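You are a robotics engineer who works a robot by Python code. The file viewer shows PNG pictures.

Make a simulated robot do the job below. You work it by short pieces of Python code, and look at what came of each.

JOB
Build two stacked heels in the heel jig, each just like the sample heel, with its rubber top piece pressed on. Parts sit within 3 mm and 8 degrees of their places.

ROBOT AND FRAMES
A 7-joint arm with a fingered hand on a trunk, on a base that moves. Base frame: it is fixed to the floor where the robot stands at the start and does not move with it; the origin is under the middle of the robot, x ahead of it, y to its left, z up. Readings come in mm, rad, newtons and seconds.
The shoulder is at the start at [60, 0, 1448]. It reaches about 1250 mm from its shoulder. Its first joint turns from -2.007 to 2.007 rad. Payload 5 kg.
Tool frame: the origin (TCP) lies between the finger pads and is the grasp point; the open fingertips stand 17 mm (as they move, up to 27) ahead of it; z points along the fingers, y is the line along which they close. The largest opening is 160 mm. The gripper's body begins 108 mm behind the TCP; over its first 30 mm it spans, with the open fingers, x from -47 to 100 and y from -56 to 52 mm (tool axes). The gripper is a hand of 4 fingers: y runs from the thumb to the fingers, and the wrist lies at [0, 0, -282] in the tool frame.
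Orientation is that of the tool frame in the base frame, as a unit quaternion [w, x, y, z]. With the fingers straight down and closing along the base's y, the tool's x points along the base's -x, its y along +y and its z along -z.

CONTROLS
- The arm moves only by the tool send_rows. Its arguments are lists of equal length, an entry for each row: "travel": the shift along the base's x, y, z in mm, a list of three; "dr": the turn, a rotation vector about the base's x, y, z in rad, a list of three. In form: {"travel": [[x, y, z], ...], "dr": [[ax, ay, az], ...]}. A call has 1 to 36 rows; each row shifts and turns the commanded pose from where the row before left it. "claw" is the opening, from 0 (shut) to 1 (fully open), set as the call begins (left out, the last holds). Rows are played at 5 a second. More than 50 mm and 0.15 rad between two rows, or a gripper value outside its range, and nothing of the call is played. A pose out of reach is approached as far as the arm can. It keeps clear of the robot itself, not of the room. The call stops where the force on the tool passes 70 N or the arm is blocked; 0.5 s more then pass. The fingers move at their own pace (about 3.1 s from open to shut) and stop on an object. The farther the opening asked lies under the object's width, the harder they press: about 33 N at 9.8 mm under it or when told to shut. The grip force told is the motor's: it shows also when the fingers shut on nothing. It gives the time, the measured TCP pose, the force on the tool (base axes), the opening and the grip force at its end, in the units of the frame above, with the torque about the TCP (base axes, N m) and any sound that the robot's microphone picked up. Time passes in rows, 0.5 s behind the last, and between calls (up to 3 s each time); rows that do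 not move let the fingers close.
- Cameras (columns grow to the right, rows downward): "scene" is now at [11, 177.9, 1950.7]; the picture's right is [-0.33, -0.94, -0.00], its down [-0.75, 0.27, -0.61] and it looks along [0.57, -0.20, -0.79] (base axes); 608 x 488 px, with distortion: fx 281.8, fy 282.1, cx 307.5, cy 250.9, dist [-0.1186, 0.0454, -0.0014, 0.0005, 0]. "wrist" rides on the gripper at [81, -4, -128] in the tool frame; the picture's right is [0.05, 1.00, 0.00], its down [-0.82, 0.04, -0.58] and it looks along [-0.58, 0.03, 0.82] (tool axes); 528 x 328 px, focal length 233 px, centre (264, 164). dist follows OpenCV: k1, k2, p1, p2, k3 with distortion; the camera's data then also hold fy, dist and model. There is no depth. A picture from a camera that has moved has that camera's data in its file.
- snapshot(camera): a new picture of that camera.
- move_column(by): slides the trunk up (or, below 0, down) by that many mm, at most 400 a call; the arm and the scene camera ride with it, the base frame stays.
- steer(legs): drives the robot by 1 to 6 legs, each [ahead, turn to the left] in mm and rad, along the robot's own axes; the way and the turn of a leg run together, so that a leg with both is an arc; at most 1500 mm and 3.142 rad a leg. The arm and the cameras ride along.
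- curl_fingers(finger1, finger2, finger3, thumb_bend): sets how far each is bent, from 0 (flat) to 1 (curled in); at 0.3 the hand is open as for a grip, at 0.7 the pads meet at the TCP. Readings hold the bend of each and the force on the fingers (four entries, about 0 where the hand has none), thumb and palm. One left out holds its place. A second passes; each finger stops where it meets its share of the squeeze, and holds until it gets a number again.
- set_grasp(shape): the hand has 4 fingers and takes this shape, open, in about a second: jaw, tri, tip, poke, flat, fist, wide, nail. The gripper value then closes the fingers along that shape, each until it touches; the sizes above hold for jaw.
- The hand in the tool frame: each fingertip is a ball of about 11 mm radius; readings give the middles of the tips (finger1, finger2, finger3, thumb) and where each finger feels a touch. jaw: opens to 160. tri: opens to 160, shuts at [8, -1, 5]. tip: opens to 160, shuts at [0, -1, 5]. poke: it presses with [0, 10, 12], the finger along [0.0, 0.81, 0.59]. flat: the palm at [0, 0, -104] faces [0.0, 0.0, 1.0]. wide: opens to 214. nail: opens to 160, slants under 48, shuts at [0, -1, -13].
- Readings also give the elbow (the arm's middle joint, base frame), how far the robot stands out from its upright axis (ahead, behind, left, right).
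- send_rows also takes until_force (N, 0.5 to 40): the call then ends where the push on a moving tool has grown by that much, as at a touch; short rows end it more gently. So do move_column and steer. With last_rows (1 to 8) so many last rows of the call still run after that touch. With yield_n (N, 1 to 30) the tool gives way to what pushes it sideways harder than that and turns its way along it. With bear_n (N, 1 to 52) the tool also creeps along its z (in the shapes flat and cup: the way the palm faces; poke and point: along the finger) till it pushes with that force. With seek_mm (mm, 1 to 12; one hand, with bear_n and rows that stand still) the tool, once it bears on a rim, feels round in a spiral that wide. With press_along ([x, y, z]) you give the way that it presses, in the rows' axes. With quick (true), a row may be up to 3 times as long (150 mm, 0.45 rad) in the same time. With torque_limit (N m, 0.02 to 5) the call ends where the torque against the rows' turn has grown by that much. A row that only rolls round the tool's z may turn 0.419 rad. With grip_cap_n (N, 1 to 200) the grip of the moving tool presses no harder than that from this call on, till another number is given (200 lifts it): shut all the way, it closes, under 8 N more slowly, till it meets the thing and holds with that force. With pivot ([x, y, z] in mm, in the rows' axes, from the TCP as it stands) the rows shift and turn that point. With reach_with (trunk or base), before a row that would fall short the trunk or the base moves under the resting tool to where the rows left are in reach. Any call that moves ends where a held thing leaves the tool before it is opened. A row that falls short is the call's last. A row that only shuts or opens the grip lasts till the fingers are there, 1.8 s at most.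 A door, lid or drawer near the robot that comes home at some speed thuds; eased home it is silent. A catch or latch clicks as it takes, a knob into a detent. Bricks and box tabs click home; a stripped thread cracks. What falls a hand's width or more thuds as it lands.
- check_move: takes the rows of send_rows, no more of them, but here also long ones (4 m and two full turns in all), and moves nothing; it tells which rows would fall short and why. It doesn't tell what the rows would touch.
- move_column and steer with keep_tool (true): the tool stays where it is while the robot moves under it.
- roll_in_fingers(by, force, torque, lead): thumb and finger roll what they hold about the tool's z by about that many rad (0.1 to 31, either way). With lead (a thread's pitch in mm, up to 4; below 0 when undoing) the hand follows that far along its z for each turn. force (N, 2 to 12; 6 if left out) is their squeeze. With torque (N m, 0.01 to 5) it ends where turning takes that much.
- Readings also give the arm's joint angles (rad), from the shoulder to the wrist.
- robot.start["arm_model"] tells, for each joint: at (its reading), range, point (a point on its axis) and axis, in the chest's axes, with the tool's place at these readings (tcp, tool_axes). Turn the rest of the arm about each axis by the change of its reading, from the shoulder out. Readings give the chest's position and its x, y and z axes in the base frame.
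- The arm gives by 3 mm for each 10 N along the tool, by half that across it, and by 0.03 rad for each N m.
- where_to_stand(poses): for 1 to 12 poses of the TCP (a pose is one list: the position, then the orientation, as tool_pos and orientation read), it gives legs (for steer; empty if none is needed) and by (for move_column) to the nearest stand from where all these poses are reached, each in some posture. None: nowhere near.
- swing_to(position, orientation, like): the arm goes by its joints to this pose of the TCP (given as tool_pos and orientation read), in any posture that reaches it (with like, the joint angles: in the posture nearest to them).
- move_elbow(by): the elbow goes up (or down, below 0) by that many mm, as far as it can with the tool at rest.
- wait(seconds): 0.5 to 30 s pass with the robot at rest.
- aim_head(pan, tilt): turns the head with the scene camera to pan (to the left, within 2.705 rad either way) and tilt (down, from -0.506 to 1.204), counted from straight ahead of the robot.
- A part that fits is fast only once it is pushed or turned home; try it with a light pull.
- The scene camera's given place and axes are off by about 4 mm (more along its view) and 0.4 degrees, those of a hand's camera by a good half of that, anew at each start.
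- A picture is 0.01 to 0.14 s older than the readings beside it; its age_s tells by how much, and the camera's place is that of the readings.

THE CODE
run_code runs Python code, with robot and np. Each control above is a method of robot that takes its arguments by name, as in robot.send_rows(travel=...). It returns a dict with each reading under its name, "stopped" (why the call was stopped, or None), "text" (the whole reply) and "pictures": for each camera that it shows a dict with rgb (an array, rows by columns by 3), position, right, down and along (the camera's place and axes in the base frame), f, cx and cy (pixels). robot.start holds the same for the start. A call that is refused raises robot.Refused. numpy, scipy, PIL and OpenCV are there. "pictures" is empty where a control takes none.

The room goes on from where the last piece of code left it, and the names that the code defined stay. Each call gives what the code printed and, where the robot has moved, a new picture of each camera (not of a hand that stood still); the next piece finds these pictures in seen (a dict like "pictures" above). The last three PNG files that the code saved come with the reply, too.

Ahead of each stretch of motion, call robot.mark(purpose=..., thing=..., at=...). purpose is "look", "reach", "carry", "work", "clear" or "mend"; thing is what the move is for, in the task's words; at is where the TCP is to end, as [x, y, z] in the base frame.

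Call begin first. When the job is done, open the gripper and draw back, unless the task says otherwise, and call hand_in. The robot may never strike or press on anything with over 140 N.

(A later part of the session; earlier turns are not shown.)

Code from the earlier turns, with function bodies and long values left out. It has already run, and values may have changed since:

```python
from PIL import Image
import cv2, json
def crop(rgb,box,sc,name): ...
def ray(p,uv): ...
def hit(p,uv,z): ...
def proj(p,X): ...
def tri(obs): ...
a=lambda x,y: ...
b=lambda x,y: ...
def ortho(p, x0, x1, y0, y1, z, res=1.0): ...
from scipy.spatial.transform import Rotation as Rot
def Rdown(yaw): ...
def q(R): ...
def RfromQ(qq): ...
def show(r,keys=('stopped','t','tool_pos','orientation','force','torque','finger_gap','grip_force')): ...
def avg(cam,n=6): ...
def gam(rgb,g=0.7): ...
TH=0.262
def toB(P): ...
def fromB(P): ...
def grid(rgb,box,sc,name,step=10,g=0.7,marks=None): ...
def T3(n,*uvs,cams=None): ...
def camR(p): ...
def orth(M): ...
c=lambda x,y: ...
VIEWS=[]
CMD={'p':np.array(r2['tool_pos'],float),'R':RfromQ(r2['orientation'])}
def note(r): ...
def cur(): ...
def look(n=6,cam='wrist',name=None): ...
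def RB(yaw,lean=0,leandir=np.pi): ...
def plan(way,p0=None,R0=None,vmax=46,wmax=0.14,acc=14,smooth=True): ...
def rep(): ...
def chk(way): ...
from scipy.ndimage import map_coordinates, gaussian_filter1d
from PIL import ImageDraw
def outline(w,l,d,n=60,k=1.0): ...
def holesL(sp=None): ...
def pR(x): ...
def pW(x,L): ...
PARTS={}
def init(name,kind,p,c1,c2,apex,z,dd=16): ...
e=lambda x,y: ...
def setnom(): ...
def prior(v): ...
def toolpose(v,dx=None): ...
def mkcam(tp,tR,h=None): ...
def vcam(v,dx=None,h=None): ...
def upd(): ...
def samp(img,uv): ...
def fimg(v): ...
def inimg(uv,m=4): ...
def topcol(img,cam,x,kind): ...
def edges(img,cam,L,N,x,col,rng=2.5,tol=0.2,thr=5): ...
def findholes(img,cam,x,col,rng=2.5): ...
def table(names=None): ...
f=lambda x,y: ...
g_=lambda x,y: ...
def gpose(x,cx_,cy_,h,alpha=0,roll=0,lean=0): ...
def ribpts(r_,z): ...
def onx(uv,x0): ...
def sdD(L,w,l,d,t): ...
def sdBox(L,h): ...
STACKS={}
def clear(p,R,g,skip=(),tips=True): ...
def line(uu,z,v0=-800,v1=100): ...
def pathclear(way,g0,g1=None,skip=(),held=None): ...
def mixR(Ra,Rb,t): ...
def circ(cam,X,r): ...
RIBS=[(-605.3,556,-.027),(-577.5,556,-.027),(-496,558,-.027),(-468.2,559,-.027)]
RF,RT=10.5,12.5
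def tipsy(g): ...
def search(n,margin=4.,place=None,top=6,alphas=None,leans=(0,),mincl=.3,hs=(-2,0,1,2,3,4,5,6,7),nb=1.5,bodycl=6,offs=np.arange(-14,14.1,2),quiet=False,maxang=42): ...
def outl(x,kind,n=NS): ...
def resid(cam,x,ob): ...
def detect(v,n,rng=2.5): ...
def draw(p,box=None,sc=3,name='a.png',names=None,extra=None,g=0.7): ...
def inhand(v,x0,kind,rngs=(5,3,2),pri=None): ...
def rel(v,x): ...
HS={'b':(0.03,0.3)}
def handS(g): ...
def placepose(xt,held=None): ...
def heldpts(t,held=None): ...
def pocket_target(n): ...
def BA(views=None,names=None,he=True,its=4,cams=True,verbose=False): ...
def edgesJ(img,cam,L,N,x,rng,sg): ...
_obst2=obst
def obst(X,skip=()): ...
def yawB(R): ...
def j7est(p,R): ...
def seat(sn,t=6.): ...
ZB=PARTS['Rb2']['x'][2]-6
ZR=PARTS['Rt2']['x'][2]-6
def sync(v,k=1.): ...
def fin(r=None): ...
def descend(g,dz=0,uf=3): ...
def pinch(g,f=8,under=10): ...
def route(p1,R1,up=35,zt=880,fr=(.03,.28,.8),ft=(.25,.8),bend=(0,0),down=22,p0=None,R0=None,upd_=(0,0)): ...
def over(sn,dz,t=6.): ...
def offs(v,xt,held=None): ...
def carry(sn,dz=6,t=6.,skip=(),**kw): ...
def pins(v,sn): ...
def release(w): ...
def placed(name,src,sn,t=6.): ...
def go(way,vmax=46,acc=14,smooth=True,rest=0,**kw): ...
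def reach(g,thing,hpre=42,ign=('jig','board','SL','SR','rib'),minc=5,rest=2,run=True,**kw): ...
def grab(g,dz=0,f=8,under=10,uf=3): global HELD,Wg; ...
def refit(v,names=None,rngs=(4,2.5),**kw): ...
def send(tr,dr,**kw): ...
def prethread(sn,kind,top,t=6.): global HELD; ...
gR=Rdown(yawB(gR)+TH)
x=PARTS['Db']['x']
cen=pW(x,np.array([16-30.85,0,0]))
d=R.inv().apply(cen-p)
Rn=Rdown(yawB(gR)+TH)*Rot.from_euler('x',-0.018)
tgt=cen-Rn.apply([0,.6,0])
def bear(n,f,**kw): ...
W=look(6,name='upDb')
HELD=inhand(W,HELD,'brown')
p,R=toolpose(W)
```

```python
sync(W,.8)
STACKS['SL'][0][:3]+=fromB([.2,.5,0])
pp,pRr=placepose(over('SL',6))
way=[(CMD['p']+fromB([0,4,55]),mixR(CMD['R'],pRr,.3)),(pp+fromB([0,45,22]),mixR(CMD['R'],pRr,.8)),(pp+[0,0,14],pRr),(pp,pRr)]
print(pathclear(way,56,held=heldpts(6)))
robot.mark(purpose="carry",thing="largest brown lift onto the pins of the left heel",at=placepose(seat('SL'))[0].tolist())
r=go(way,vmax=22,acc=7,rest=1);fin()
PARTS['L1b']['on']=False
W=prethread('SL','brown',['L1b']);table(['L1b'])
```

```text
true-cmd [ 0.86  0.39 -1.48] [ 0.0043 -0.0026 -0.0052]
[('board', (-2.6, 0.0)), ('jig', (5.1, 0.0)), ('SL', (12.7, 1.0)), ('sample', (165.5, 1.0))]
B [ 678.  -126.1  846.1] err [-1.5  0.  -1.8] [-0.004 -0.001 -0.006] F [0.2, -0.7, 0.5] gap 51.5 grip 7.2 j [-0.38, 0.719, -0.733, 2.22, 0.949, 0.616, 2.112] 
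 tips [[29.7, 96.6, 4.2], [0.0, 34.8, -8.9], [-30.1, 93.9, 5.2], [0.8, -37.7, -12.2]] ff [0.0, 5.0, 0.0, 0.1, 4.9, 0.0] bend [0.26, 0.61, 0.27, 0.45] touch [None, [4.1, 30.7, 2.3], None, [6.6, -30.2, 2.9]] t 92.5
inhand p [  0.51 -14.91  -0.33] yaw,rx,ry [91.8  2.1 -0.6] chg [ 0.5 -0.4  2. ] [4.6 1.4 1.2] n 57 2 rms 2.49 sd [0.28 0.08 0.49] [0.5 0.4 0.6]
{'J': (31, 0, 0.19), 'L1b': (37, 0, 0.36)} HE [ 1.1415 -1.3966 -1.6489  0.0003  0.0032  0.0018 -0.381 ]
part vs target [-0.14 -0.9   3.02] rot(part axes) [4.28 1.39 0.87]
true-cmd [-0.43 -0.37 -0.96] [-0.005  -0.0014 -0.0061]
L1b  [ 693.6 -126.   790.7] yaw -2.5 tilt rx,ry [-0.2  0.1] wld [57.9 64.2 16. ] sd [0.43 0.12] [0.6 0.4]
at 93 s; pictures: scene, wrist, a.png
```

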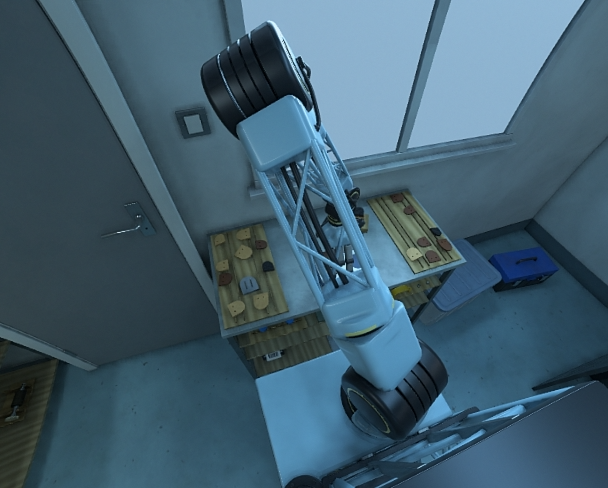

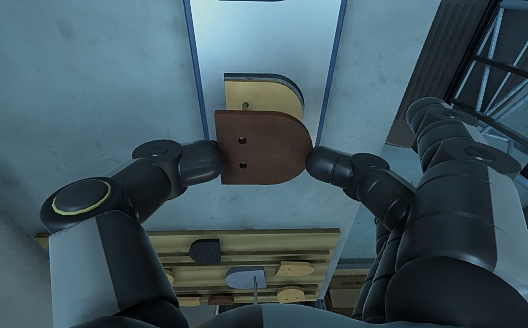

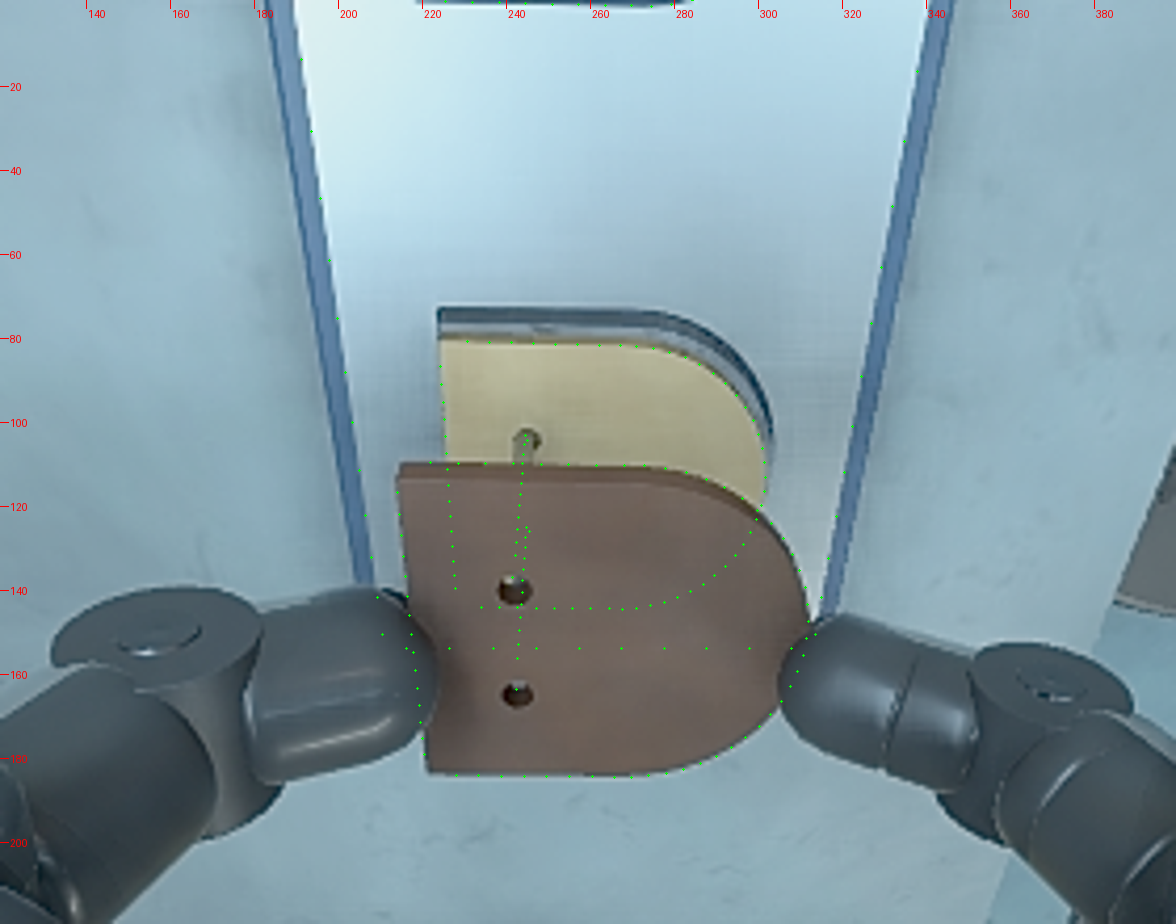

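```python
def edges(img,cam,L,N,x,col,rng=2.5,tol=0.2,thr=3.):
    X=pW(x,L);T=np.cross([0,0,1],N)
    uv=proj(cam,X);t=proj(cam,pW(x,L+T*.5))-uv;t/=np.linalg.norm(t,axis=1,keepdims=True)
    n=np.c_[t[:,1],-t[:,0]];n*=np.sign(((proj(cam,pW(x,L+N*.5))-uv)*n).sum(1))[:,None]
    band=((proj(cam,pW(x,L-[0,0,6]))-uv)*n).sum(1)   # width of the side face in px (<0: hidden)
    ss=np.arange(-rng-3,rng+2.01,.25)
    pr=np.mean([samp(img,uv[:,None]+ss[None,:,None]*n[:,None]+o*t[:,None]) for o in(-1,-.5,0,.5,1)],0)
    g=np.linalg.norm(gaussian_filter1d(pr,2,axis=1,order=1),axis=2)*4
    out=[]
    for i in np.where(inimg(uv,5))[0]:
        gi=g[i];pk=[j for j in range(11,len(ss)-7) if gi[j]>=gi[j-1] and gi[j]>gi[j+1] and gi[j]>thr]
        if not pk:continue
        mx=max(gi[j] for j in pk);jm=[j for j in pk if gi[j]==mx][0]
        for j in pk:
            if gi[j]<.45*mx and not(band[i]>2.4 and gi[j]>.1*mx and abs((jm-j)*.25-band[i])<1.1 and (jm-j)*.25>2.2):continue
            cin=pr[i,j-11:j-7].mean(0)
            if np.linalg.norm(cin-col)>tol*np.linalg.norm(col)+4:continue
            o=.5*(gi[j-1]-gi[j+1])/(gi[j-1]-2*gi[j]+gi[j+1])
            out.append((i,*(uv[i]+n[i]*(ss[j]+o*.25)),*n[i]));break
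    return np.array(out).reshape(-1,5)
Hup=(np.array([0,-14.52,-2.33]),Rot.from_euler('x',np.pi).inv()*pR(np.r_[0,0,0,np.radians([90.5,-2.5,-2.])]),HELD[2])
Ha=inhand(W,Hup,'brown',rngs=(5,3,2));HELD=inhand(W,Hup,'brown',rngs=(2,1.5));offs(W,over('SL',0))
draw(W,(200,60,320,195),8,'a.png',g=.6,extra=[W['held'],pins(W,'SL')],names=['J']);
```

```text
inhand p [ -0.06 -14.59  -2.33] yaw,rx,ry [90.4 -3.3 -2.5] chg [-0.1 -0.1 -0. ] [-0.8 -0.5 -0.1] n 61 2 rms 0.77 sd [0.32 0.08 0.55] [0.5 0.4 0.5]
inhand p [ -0.19 -14.58  -2.12] yaw,rx,ry [90.6 -3.2 -2.3] chg [-0.2 -0.1  0.2] [-0.7 -0.3  0.1] n 60 2 rms 0.7 sd [0.3  0.08 0.51] [0.4 0.4 0.5]
part vs target [-0.38 -0.26  4.85] rot(part axes) [-1.01 -0.37 -0.32]
at 93 s; pictures: a.png
```

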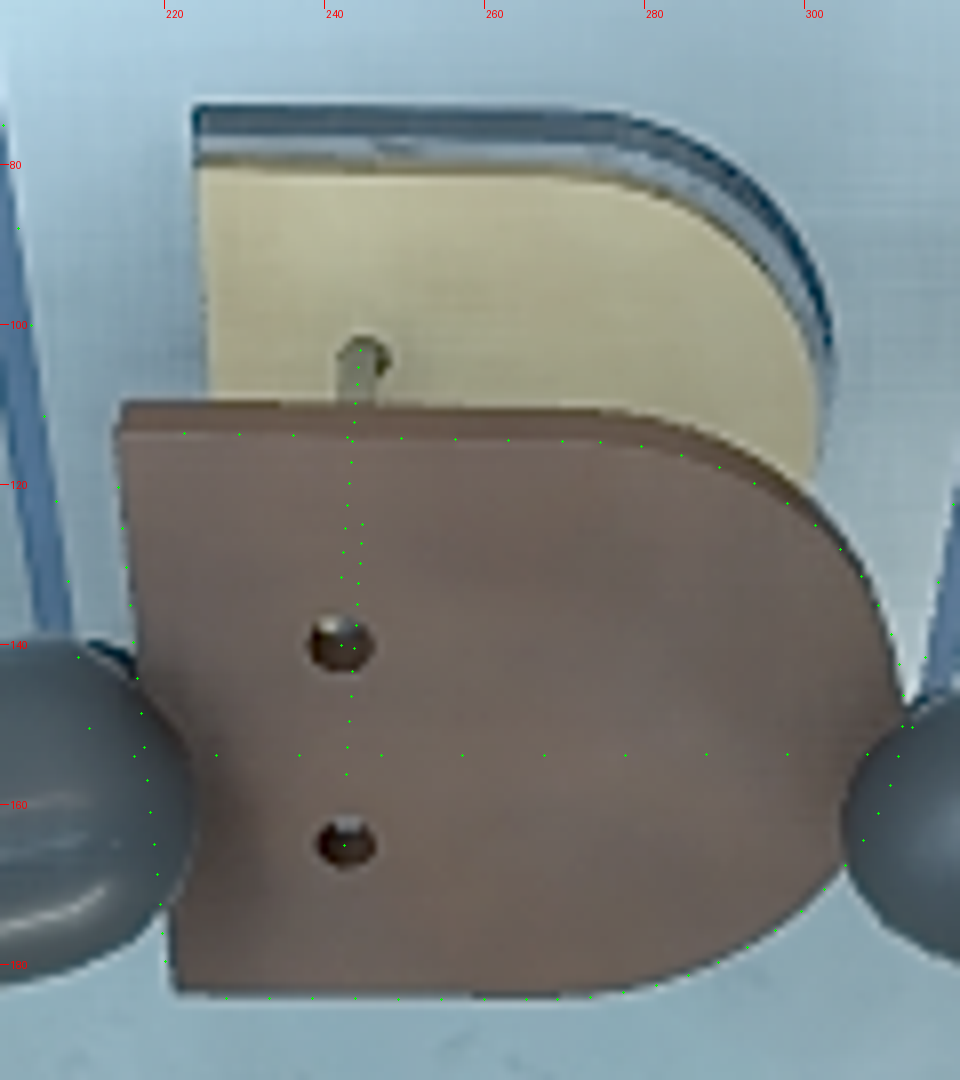

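```python
def thread(sn,W,kind,top,k=.6,depth=9):
    global HELD
    sync(W,k)
    p1,pRr=placepose(over(sn,1.5));p2,_=placepose(over(sn,-depth))
    tr=[];a_=p1-CMD['p'];n1=max(2,int(np.ceil(np.linalg.norm(a_)/2.5)));n2=int(np.ceil((depth+1.5)/2.7));rv=(pRr*CMD['R'].inv()).as_rotvec()
    r=send([a_/n1]*n1+[(p2-p1)/n2]*n2,[rv/n1]*n1+[[0,0,0]]*n2,until_force=2);rep();fin()
    W=look(8,name='thrc');upd();H2=inhand(W,HELD,kind,rngs=(3,2));refit(W,names=['J','JR' if sn=='SL' else 'JL'],rngs=(3,2));offs(W,over(sn,0));sync(W,0)
    draw(W,(200,70,330,200),7,'a.png',g=.6,extra=[W['held'],pins(W,sn)],names=['J']);return W
W=thread('SL',W,'brown',['L1b'])
```

```text
true-cmd [-0.43 -0.37 -0.96] [-0.005  -0.0014 -0.0061]
B [ 679.2 -126.8  832.7] err [-0.2 -0.4 -0.5] [0.006 0.002 0.002] F [0.5, -0.2, -0.6] gap 51.5 grip 6.8 j [-0.339, 0.744, -0.696, 2.208, 0.977, 0.618, 2.072] 
 tips [[29.7, 96.6, 4.2], [0.0, 34.8, -8.9], [-30.1, 93.9, 5.2], [0.8, -37.7, -12.2]] ff [0.1, 5.0, 0.1, 0.0, 4.8, 0.1] bend [0.26, 0.61, 0.27, 0.45] touch [None, [3.7, 30.6, 2.1], None, [6.5, -30.4, 2.3]] t 94.0
inhand p [  0.01 -14.54  -2.43] yaw,rx,ry [90.2 -3.5 -2.6] chg [ 0.2  0.  -0.3] [-0.3 -0.3 -0.4] n 61 2 rms 3.83 sd [0.42 0.09 0.71] [0.6 0.4 0.6]
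{'J': (29, 0, 0.18)} HE [ 1.1403 -1.3994 -1.6489  0.0003  0.0032  0.0018 -0.3834]
part vs target [ 0.47 -0.17 -9.28] rot(part axes) [0.28 0.05 0.09]
true-cmd [ 0.46 -0.19 -0.27] [0.0046 0.0018 0.0016]
at 94 s; pictures: scene, wrist, a.png
```

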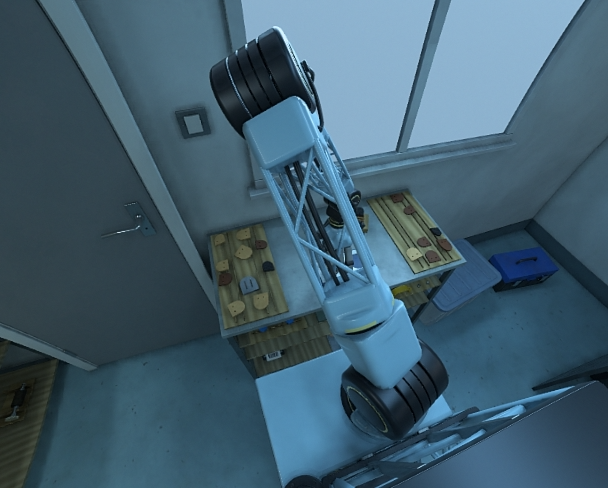

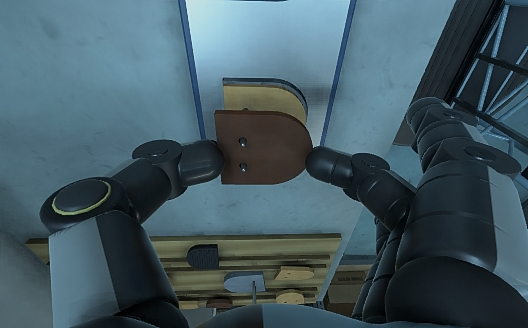

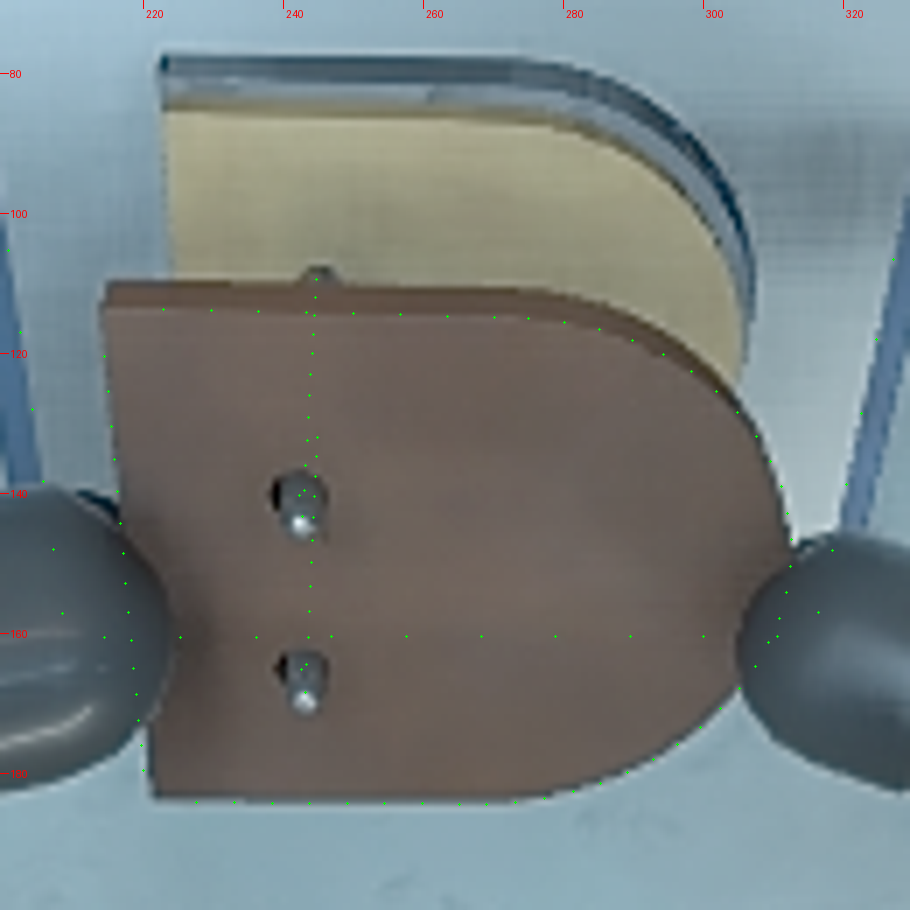

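```python
sync(W,.7)
ps,pRr=placepose(seat('SL'))
r=go([(ps+[0,0,1.2],pRr)],vmax=4.5,acc=2.5,until_force=2.5);fin();print('above seat',(cur()[0]-ps).round(1))
robot.mark(purpose="clear",thing="largest brown lift on the left heel",at=(CMD['p']+[0,0,70]).tolist())
r=send([[0,0,1.5],[0,0,3]],np.zeros((2,3)),claw=58/160);rep();fin()
placed('L2','Db','SL')
def checkstack(name,sn,box=(170,70,350,230)):
    W=look(8,name='rel'+name);refit(W,names=['J','JR' if sn=='SL' else 'JL',name],rngs=(3,2));table([name]);print('seat',toB(seat(sn)[:3]).round(1));sync(W,0)
    draw(W,box,6,'a.png',g=.6,extra=[pins(W,sn)],names=['J',name]);PARTS[name]['on']=False;return W
W=checkstack('L2','SL')
```

```text
true-cmd [ 0.46 -0.19 -0.27] [0.0046 0.0018 0.0016]
B [ 679.4 -125.3  797.9] err [0.  1.1 1.3] [0.003 0.002 0.005] F [0.3, 0.3, 0.1] gap 51.5 grip 6.9 j [-0.298, 0.801, -0.639, 2.201, 1.065, 0.578, 2.0] 
 tips [[29.7, 96.6, 4.2], [0.0, 34.8, -8.9], [-30.1, 93.9, 5.2], [0.8, -37.7, -12.2]] ff [0.0, 5.1, 0.1, 0.0, 5.0, 0.0] bend [0.26, 0.61, 0.27, 0.45] touch [None, [4.3, 29.5, 1.8], None, [7.2, -31.3, 1.8]] t 96.1
above seat [-0.2  1.   2.5]
B [ 678.8 -125.7  800.8] err [-0.6  0.6 -0.3] [0.006 0.002 0.002] F [0.0, 0.3, 1.1] gap 54.1 grip 0.2 j [-0.302, 0.796, -0.646, 2.203, 1.058, 0.581, 2.005] 
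 tips [[30.1, 104.7, -0.5], [-0.1, 37.8, -5.6], [-30.0, 102.1, 0.7], [0.0, -40.2, -7.8]] ff [0.0, 0.1, 0.0, 0.1, 0.1, 0.1] bend [0.19, 0.59, 0.21, 0.46] touch None t 97.0
{'J': (24, 0, 0.15), 'L2': (65, 1, 0.86)} HE [ 1.1401 -1.4043 -1.6489  0.0003  0.0032  0.0018 -0.3817]
L2   [ 694.2 -127.6  796.8] yaw -1.9 tilt rx,ry [ 0.2 -0.1] wld [55.6 61.7 16. ] sd [0.68 0.15] [0.5 0.5]
seat [ 694.  -127.   796.9]
true-cmd [ 0.13 -0.32 -0.45] [0.0047 0.0021 0.0013]
at 97 s; pictures: scene, wrist, a.png
```

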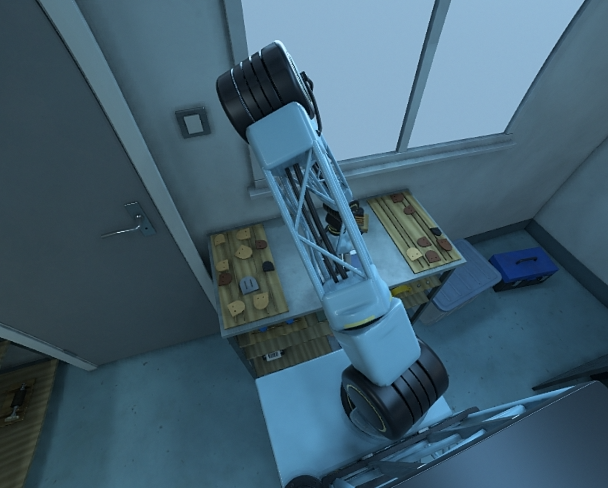

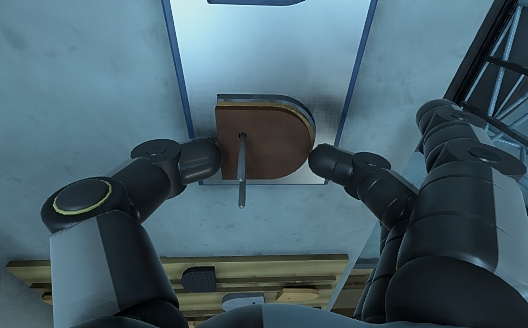

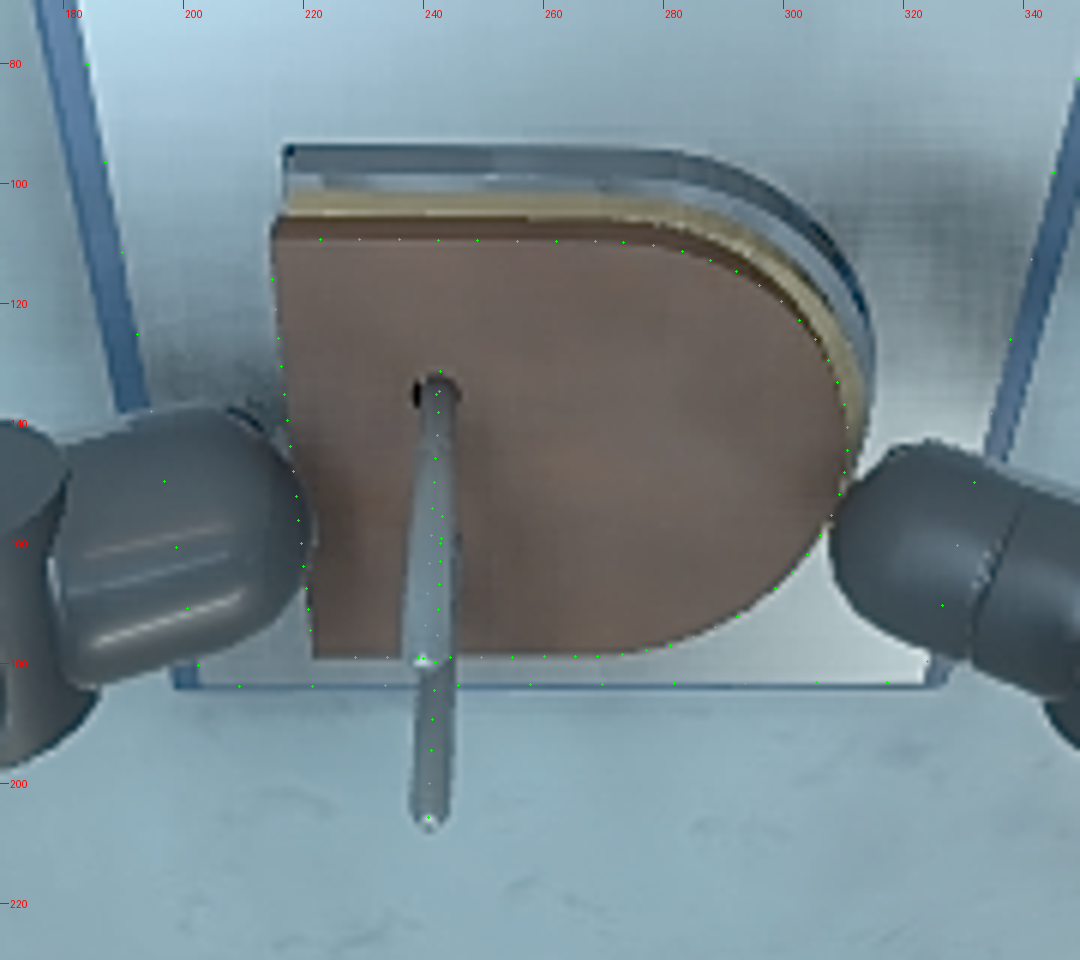

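```python
STACKS['SL'][1]=12.
S5=avg('scene',12)
def orthoB(p,u0,u1,v0,v1,z,res=.5):
    us=np.arange(u1,u0,-res);vs=np.arange(v1,v0,-res);U,V=np.meshgrid(us,vs,indexing='ij')
    P=fromB(np.stack([U,V,np.full_like(U,z)],-1).reshape(-1,3));uv=proj(p.get('cam',p),P).reshape(len(us),len(vs),2).astype(np.float32)
    im=Image.fromarray(gam(cv2.remap(p['rgb'],uv[...,0],uv[...,1],cv2.INTER_CUBIC)));d=ImageDraw.Draw(im)
    for u in range(int(u0//50+1)*50,int(u1),50):d.text((2,(u1-u)/res-5),str(u),fill='red');d.line([(25,(u1-u)/res),(32,(u1-u)/res)],fill='red')
    for v in range(int(v0//50+1)*50,int(v1),50):d.text(((v1-v)/res-8,2),str(v),fill='red');d.line([((v1-v)/res,14),((v1-v)/res,22)],fill='red')
    return im
orthoB(S5,540,1040,30,330,780,.4).save('a.png')
Vp=[v for v in VIEWS if v['name']=='preDb'][0];Vt=[v for v in VIEWS if v['name']=='thr1'][0]
grid(Vp['rgb'],(0,200,380,315),3.6,'b.png',g=.6);grid(Vt['rgb'],(30,220,360,315),4,'c.png',g=.6);
```

```text
at 97 s; pictures: a.png, b.png, c.png
```

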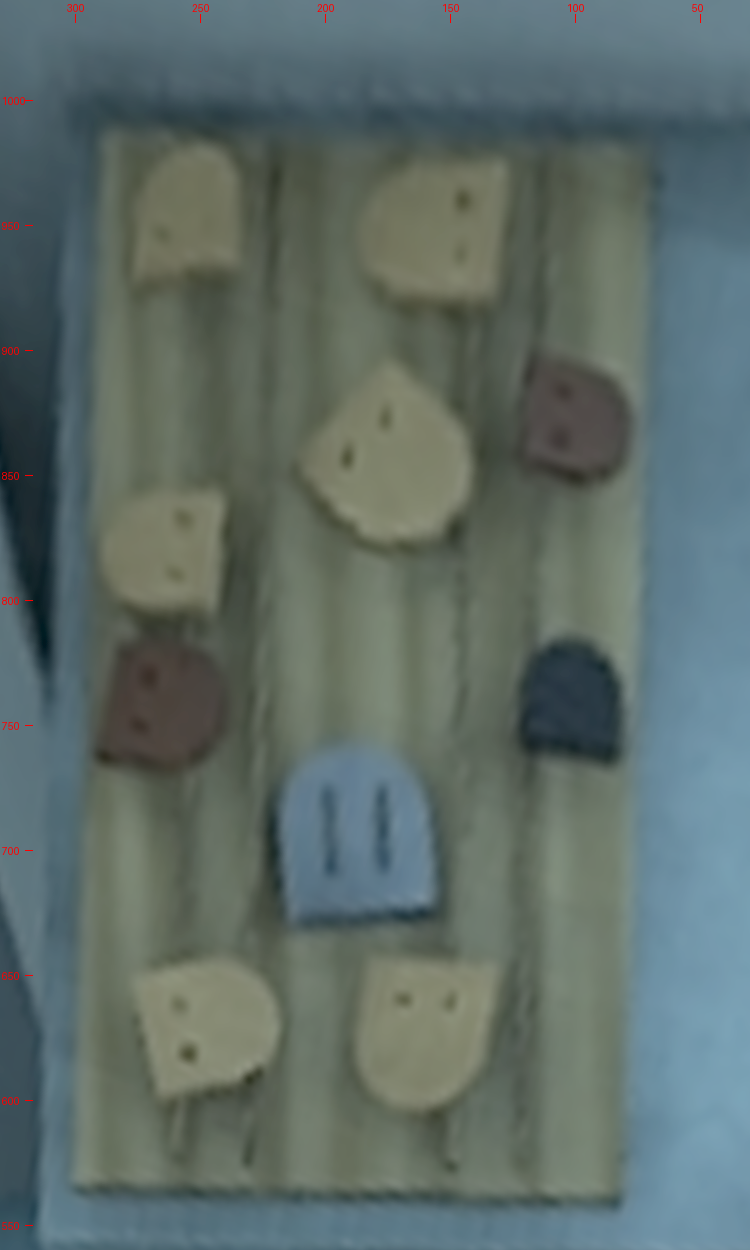

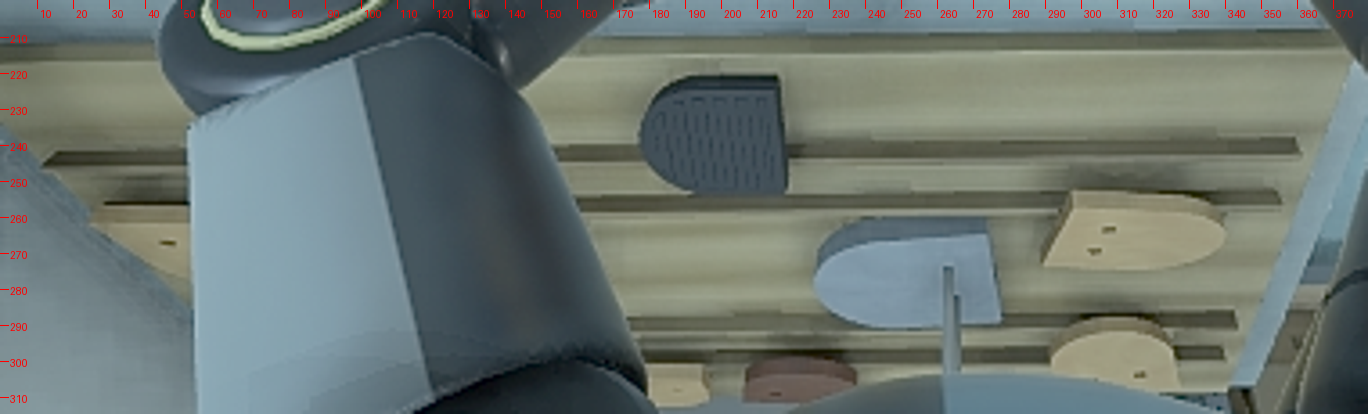

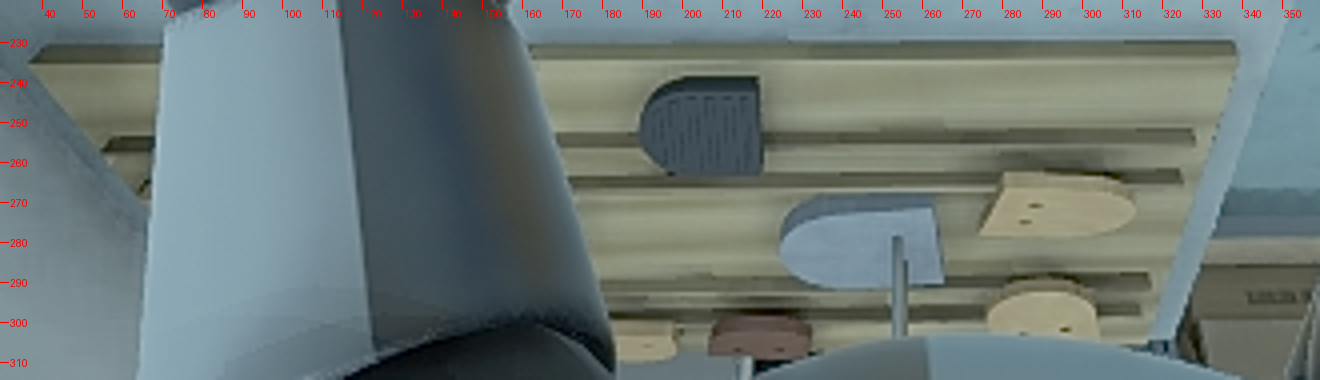

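```python
SZ={1:(57.8,64.2),2:(55.6,61.7),3:(53.5,59.1),4:(51.4,56.5),5:(49.3,53.9),6:(47.1,51.4),7:(45.1,48.8),8:(43.0,46.3),9:(41.1,43.6),0:(59.7,66.7)}
def initO(name,kind,c1,c2,ap,z,k):
    A,B_,C=[fromB([1040-.4*p[1],330-.4*p[0],z]) for p in(c1,c2,ap)];m=(A+B_)/2;e=(B_-A)/np.linalg.norm(B_-A);n=np.array([e[1],-e[0],0])
    if n@(m-C)<0:n=-n
    PARTS[name]={'kind':kind,'x':np.r_[m-n*16,np.arctan2(n[1],n[0]),0,0,SZ[k],16],'on':True,'pri':{8:(16,.15)},'k':k}
for a_ in [('LtA','tan',(134,287),(238,270),(200,143),780,7),('LtB','tan',(508,158),(498,303),(360,228),780,3),('LtC','tan',(393,358),(298,466),(450,520),778,1),('Lb1','brown',(531,350),(521,465),(634,428),780,8),('LtD','tan',(226,488),(214,612),(100,550),780,7),('Lb2','brown',(117,642),(95,762),(228,710),780,6),('Lr','rub',(519,752),(622,760),(572,638),782,9),('Lp','plate',(286,918),(440,907),(358,742),781,0),('LtF','tan',(133,975),(163,1098),(282,1020),782,5),('LtE','tan',(368,957),(503,962),(418,1110),780,3)]:initO(*a_)
for n in('Lr','Lp'):PARTS[n]['pri']={8:(16,.01),6:(PARTS[n]['x'][6],.1),7:(PARTS[n]['x'][7],.1)}
PARTS['Lr']['nofit']=True
RIBS+=[(120,572,-.027),(148,572,-.027),(230,574,-.027),(258,575,-.027)]
SHAPE={'s':'nail'};_handTip=handS
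def nailgeo(a):
    """asked opening -> finger centre, thumb centre, finger nail, thumb nail (y,z)"""
    I=lambda ys:np.interp(a,[0,26,48,55,59,66,80,160],ys)
    fc=(I([10,23.1,34,38,40,43.5,49.5,89.6]),I([-12.3,-12.3,-11.5,-5.9,-2.9,2.3,6.2,6.2]));tc=(I([-12,-25.2,-36.3,-39.7,-42,-45.8,-53,-90]),I([-13.5,-13.5,-13.5,-9,-5.8,0,4.2,4.2]))
    return fc,tc,(fc[0]-I([5,5,5,4,3,0,-2,-8]),fc[1]+11.3),(tc[0]+I([7,7,7,5,2,-3,-4,-8]),tc[1]+14)
def handS(g):
    if SHAPE['s']=='tip':
        S=_handTip(g);S[:2,2]+=2.3;return S
    fc,tc,fn,tn=nailgeo(g);S=_handTip(g);I=lambda ys:np.interp(g,[0,26,53,66,160],ys)
    rest=S[2:2+2*len(HS['b'])].copy();rest[:,2]+=1.5
    k0=2+2*len(HS['b'])+16
    fd=np.array([0,I([35,47,59,59,82]),-24,12]);td=np.array([0,-I([35,47,60,59,82]),-24,14]);fp=np.array([0,I([58,62,69,68,66]),-57,15]);tp=np.array([0,-I([66,69,75,74,68]),-60,21])
    out=[(0,fn[0],fn[1],1.),(0,tn[0],tn[1],1.),(5,fn[0]+1,fn[1]-.3,1.),(-5,fn[0]+1,fn[1]-.3,1.),(6.5,tn[0]-1,tn[1]-.3,1.),(-6.5,tn[0]-1,tn[1]-.3,1.)]
    for ch in([(0,*fc,RF),fd,fp,(0,45,-104,17)],[(0,*tc,RT),td,tp,(0,-42,-110,22)]):
        ch=np.array(ch,float);out+=[ch[0]]
        for i in range(3):out+=[ch[i]*(1-t)+ch[i+1]*t for t in((.5,1) if i==0 else (.33,.67,1))]
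    return np.vstack([np.array(out,float),rest,S[k0:]])
EXTRA=0
def obst(X,skip=()):
    o=_obst2(X,tuple(skip)+('PL','PR'));B=toB(X);vv=B[:,1]+.027*(B[:,0]-558)
    o['board']=np.where(((vv>-424)&(vv<80))|(vv<-650)|(vv>302)|(B[:,0]-.027*B[:,1]<558),X[:,2]-761,X[:,2]-ZB);return o
def ngrasp(n,al,dn=3.5,lean=0,mg=3.3,xg=None,yg=0,roll=0,verbose=True,place=None):
    P=PARTS[n];x=P['x'];w,l,d=x[6:9];xc=d-l+w/2;A1=w*(d-xc);A2=np.pi*w*w/8;com=(A1*(d+xc)/2+A2*(xc-2*w/(3*np.pi)))/(A1+A2)
    across=al%180==0;span=w if across else l;cx_=(com if xg is None else xg) if across else d-l/2
    aa=np.arange(10,90,.1);ng=np.array([nailgeo(a)[2][0]-nailgeo(a)[3][0] for a in aa]);ac=np.interp(span,ng,aa);ao=np.interp(span+2*mg,ng,aa)
    fc,tc,fn,tn=nailgeo(ac);r0=np.arctan2(fn[1]-tn[1],fn[0]-tn[0])
    R=pR(x)*Rot.from_euler('z',np.radians(al))*Rot.from_euler('x',np.pi)*Rot.from_euler('x',np.radians(roll))*Rot.from_euler('y',np.radians(lean))*Rot.from_euler('x',-r0)
    p=pW(x,np.array([cx_,yg,-dn]))-R.apply([0,(fn[0]+tn[0])/2,(fn[1]+tn[1])/2])
    res={}
    for lab,sel,bs in(('nails',slice(0,6),(0.03,)),('hand',slice(6,None),(0.03,)),('idle',slice(6,None),(0.03,.22))):
        HS['b']=bs;m=(1e9,'')
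        for a in((ao,ac) if lab!='idle' else (ac,)):
            S=handS(a)[sel];o=obst(p+R.apply(S[:,:3]),(n,))
            for k,v in o.items():m=min(m,(round(float((v-S[:,3]).min()),1),k))
        res[lab]=m
    HS['b']=(0.03,.22)
    G=dict(n=n,p=p,R=R,gap=ac,ao=ao,margin=(ao-ac)/2,al=al,res=res)
    if place is not None:
        Rr=pR(place)*pR(x).inv();pp=place[:3]+Rr.apply(p-x[:3]);S=handS(ac+4)[6:];o=obst(pp+(Rr*R).apply(S[:,:3]),(n,));res['place']=min((round(float((v-S[:,3]).min()),1),k) for k,v in o.items());res['j7place']=round(j7est(pp,Rr*R)[0],2)
    if verbose:print(n,'al',al,'lean',lean,'open %.1f shut %.1f'%(ao,ac),'B',toB(p).round(1),'j7 %.2f'%j7est(p,R)[0],res)
    return G
PARTS['LtE']['x'][4]=np.radians(-12)
for v in(Vp,Vt):
    for rng in(5,3,2):
        for n in('LtE','Lp'):detect(v,n,rng)
        BA(views=[Vp,Vt],names=['LtE','Lp'],he=False,cams=False)
table(['LtE','Lp']);draw(Vp,(150,200,380,315),5.5,'a.png',g=.6,extra=[proj(Vp['cam'],ribpts(r_,ZR)) for r_ in RIBS[4:]])
for al in(0,90,180,270):ngrasp('LtE',al,place=seat('SL'))
```

```text
LtE  [641.7 151.7 781.3] yaw -8.8 tilt rx,ry [-11.1  -1.1] wld [54.3 58.7 16. ] sd [1.34 1.7 ] [0.6 0.3]
Lp   [695.  179.5 779.6] yaw -175.5 tilt rx,ry [-0.1  0.2] wld [59.7 66.7 16. ] sd [0.59 0.1 ] [0.2 0.3]
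LtE al 0 lean 0 open 49.8 shut 44.0 B [631.  152.5 777.7] j7 -0.32 {'nails': (0.4, 'board'), 'hand': (-3.7, 'LtF'), 'idle': (-1.8, 'LtF'), 'place': (4.3, 'SL'), 'j7place': np.float64(0.27)}
LtE al 90 lean 0 open 52.7 shut 48.3 B [628.6 153.1 777.9] j7 -1.89 {'nails': (-1.0, 'rib'), 'hand': (-1.2, 'rib'), 'idle': (-10.7, 'board'), 'place': (2.3, 'SL'), 'j7place': np.float64(-1.31)}
LtE al 180 lean 0 open 49.8 shut 44.0 B [631.  152.8 777.7] j7 2.81 {'nails': (-0.1, 'board'), 'hand': (-15.8, 'board'), 'idle': (-27.5, 'board'), 'place': (4.3, 'SL'), 'j7place': np.float64(-2.89)}
LtE al 270 lean 0 open 52.7 shut 48.3 B [628.3 153.1 777.9] j7 1.24 {'nails': (-1.0, 'rib'), 'hand': (-5.7, 'Lp'), 'idle': (-6.4, 'board'), 'place': (0.7, 'SL'), 'j7place': np.float64(1.84)}
at 97 s; pictures: a.png
```

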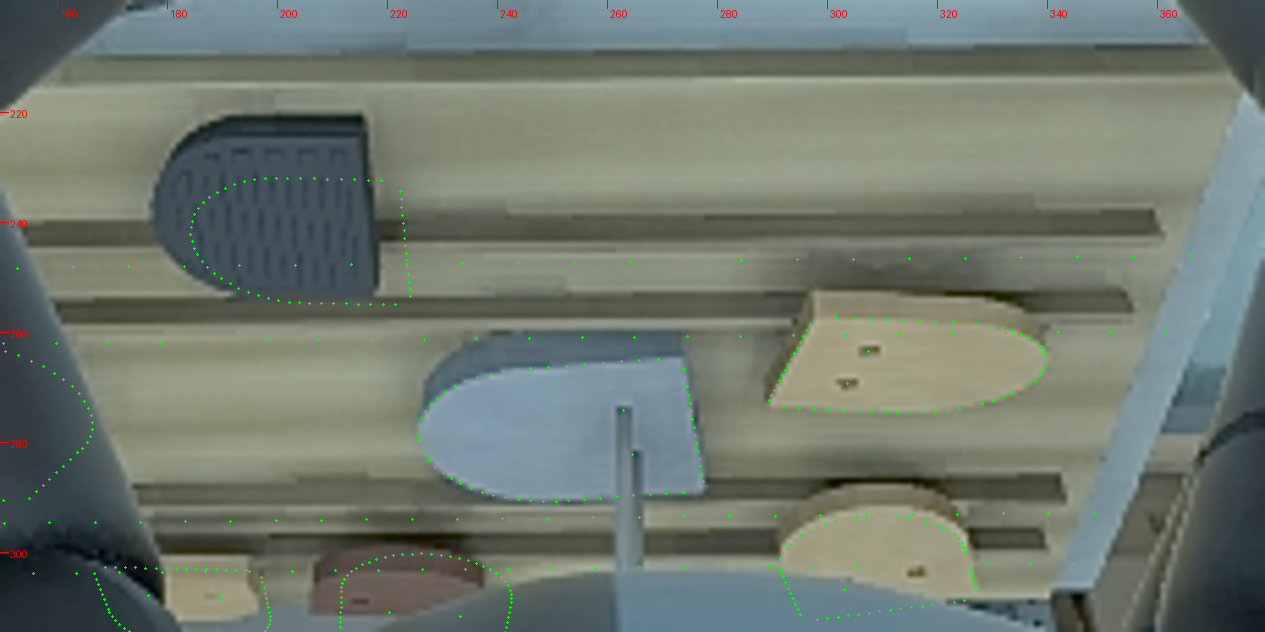

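```python
rb=toB(hit(Vp['cam'],[(260,243),(260,258.3),(260,290.3),(260,299.6),(361,242),(356,256)],ZR));print(rb.round(1))
RIBS[4:]=[(rb[i,1]+2+.027*(rb[i,0]-575),575,-.027) for i in range(4)];print(RIBS)
for n in('LtA','LtB','LtC','Lb1','LtD','Lb2','Lr','LtF'):PARTS[n]['x'][:3]+=fromB([5,-8,0])
Rv=RB(np.radians(100));pv=fromB([700,150,905])
way=[(CMD['p']+[0,0,62],CMD['R']),(fromB([688,-40,895]),mixR(CMD['R'],Rv,.4)),(pv,Rv)]
print(pathclear(way,56,64))
robot.mark(purpose="reach",thing="third tan lift on the left tray",at=fromB([631,152,778]).tolist())
r=go(way,claw=62/160);fin()
WL=look(8,name='leftsurvey');upd();draw(WL,None,2.6,'a.png',g=.6);
```

```text
[[696.4 108.8 776.6]
 [697.9 139.1 776.6]
 [701.8 217.1 776.6]
 [703.1 244.5 776.6]
 [579.3 112.1 776.6]
 [579.9 139.6 776.6]]
[(-605.3, 556, -0.027), (-577.5, 556, -0.027), (-496, 558, -0.027), (-468.2, 559, -0.027), (np.float64(114.10816956610978), 575, -0.027), (np.float64(144.45950257283525), 575, -0.027), (np.float64(222.48675995563576), 575, -0.027), (np.float64(249.91501692902403), 575, -0.027)]
[('SL', (1.7, 0.0)), ('jig', (7.0, 0.0)), ('board', (24.7, 0.0)), ('Lp', (70.4, 1.0))]
B [700.7 151.1 905.1] err [0.7 1.1 0.1] [-0.008 -0.005  0.001] F [0.4, 0.1, -0.3] gap 61.6 grip 0.1 j [-0.998, 0.649, -0.817, 2.155, 0.782, 0.665, 2.594] 
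 tips [[30.2, 125.1, -15.4], [0.3, 41.2, -0.4], [-29.8, 123.6, -13.8], [-0.8, -44.2, -3.0]] ff [0.1, 0.0, 0.1, 0.0, 0.0, 0.0] bend [0.01, 0.56, 0.01, 0.43] touch None t 99.5
at 99 s; pictures: scene, wrist, a.png
```

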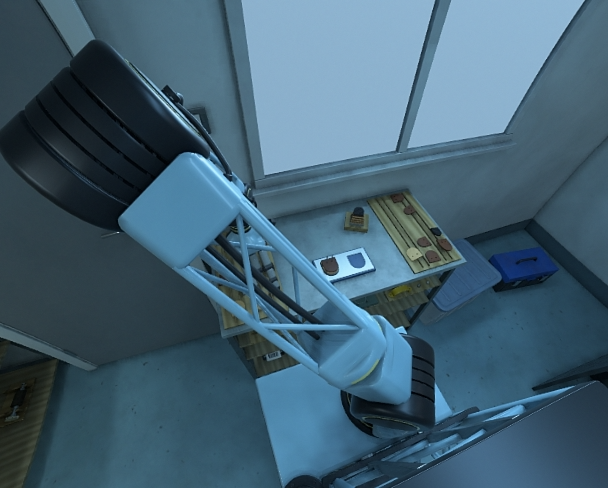

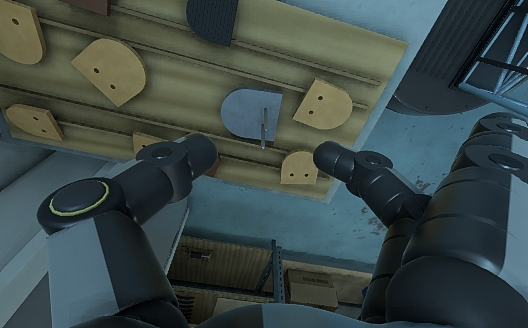

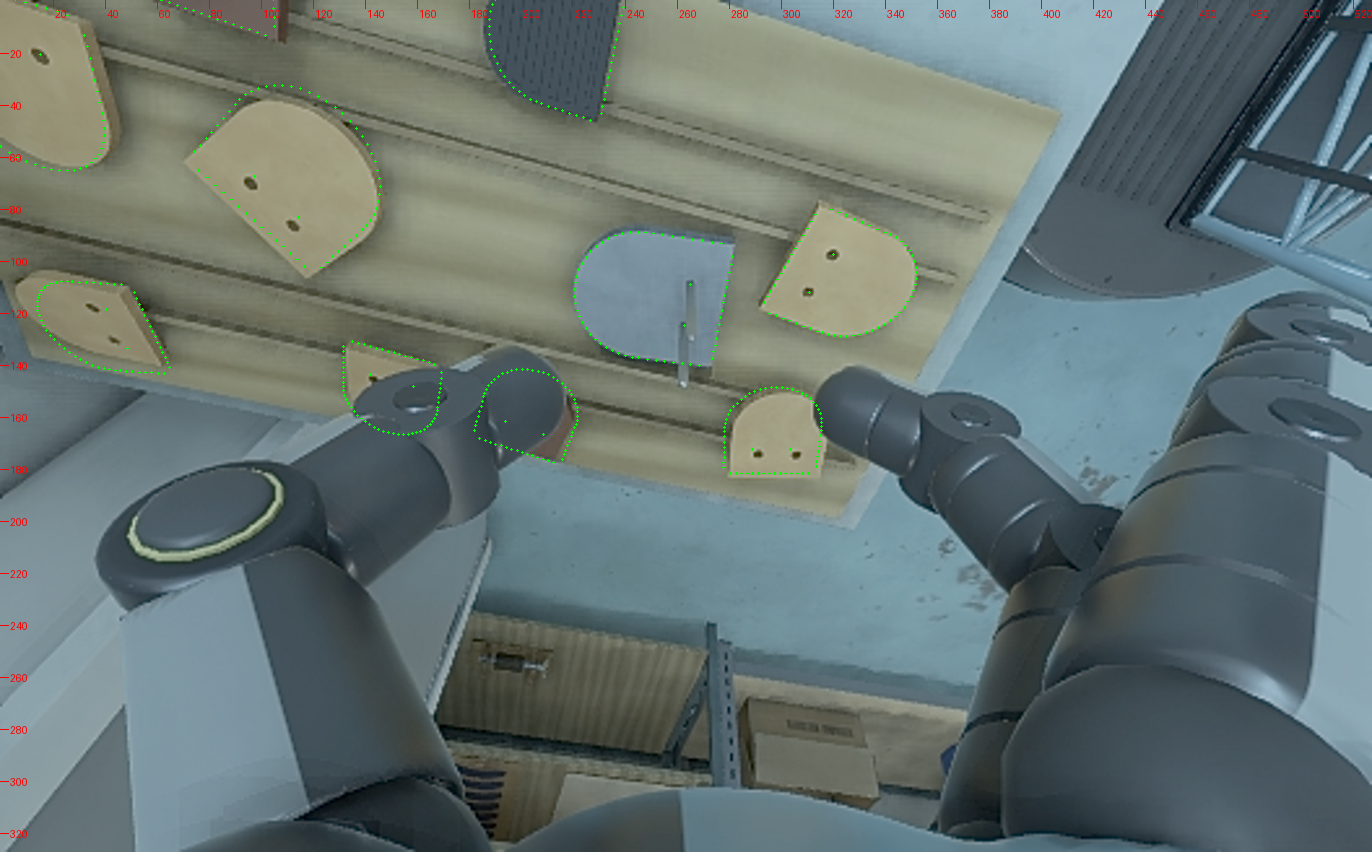

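```python
PARTS['LtA']['x'][:3]+=fromB([6,0,0]);PARTS['LtA']['x'][4]=np.radians(12)
PARTS['LtC']['x'][:3]+=fromB([0,1,-3])
for n in('LtA','LtB','LtC','LtE','LtF','LtD','Lb1','Lb2'):
    k=PARTS[n]['k'];PARTS[n]['pri'].update({6:(SZ[k][0],1.5),7:(SZ[k][1],1.5)})
refit(WL,names=['LtA','LtB','LtC','LtE','LtF','Lp'],rngs=(5,4,3,2))
for v in(Vp,Vt):
    for n in('LtE','Lp','LtF'):detect(v,n,2)
BA();table(['LtA','LtB','LtC','LtE','LtF','Lp'])
rb=toB(hit(WL['cam'],[(379,83),(365.5,107),(100,5),(60,25),(327,178.5),(30,94)],ZR));print(rb.round(1))
draw(WL,(0,0,400,210),3.4,'a.png',g=.6,extra=[proj(WL['cam'],ribpts(r_,ZR)) for r_ in RIBS[4:]]);
```

```text
{'LtA': (84, 2, 0.37), 'LtB': (40, 1, 0.2), 'LtC': (84, 2, 0.48), 'LtE': (84, 2, 0.28), 'LtF': (74, 2, 0.46), 'Lp': (83, 0, 0.3)} HE [ 1.1412 -1.4044 -1.6488  0.0003  0.0031  0.0018 -0.3899]
LtA  [952.3 247.4 782.2] yaw 178.6 tilt rx,ry [15.8  0. ] wld [45.  48.7 16. ] sd [3.16 0.83] [0.7 0.6]
LtB  [951.6 136.5 782.9] yaw -96.4 tilt rx,ry [ 1.1 -9.2] wld [53.6 59.2 16. ] sd [7.07 1.11] [1.7 1.2]
LtC  [871.  175.3 778.8] yaw 43.3 tilt rx,ry [-3.9  4.3] wld [57.9 64.5 16. ] sd [2.64 0.62] [0.5 0.9]
LtE  [641.8 151.6 781.4] yaw -9.1 tilt rx,ry [-10.9  -1.3] wld [53.7 58.9 16. ] sd [0.48 0.27] [0.2 0.2]
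LtF  [629.8 249.4 782.5] yaw 101.8 tilt rx,ry [0.2 0.8] wld [49.2 54.3 16. ] sd [0.59 0.2 ] [0.4 0.4]
Lp   [695.  179.1 780.1] yaw -175.3 tilt rx,ry [-0.1  0.1] wld [59.7 66.7 16. ] sd [0.49 0.1 ] [0.2 0.2]
[[581.2 113.9 776.6]
 [582.8 142.3 776.6]
 [866.1 107.4 776.6]
 [906.1 132.9 776.6]
 [586.7 251.2 776.6]
 [956.2 212.8 776.6]]
at 99 s; pictures: a.png
```

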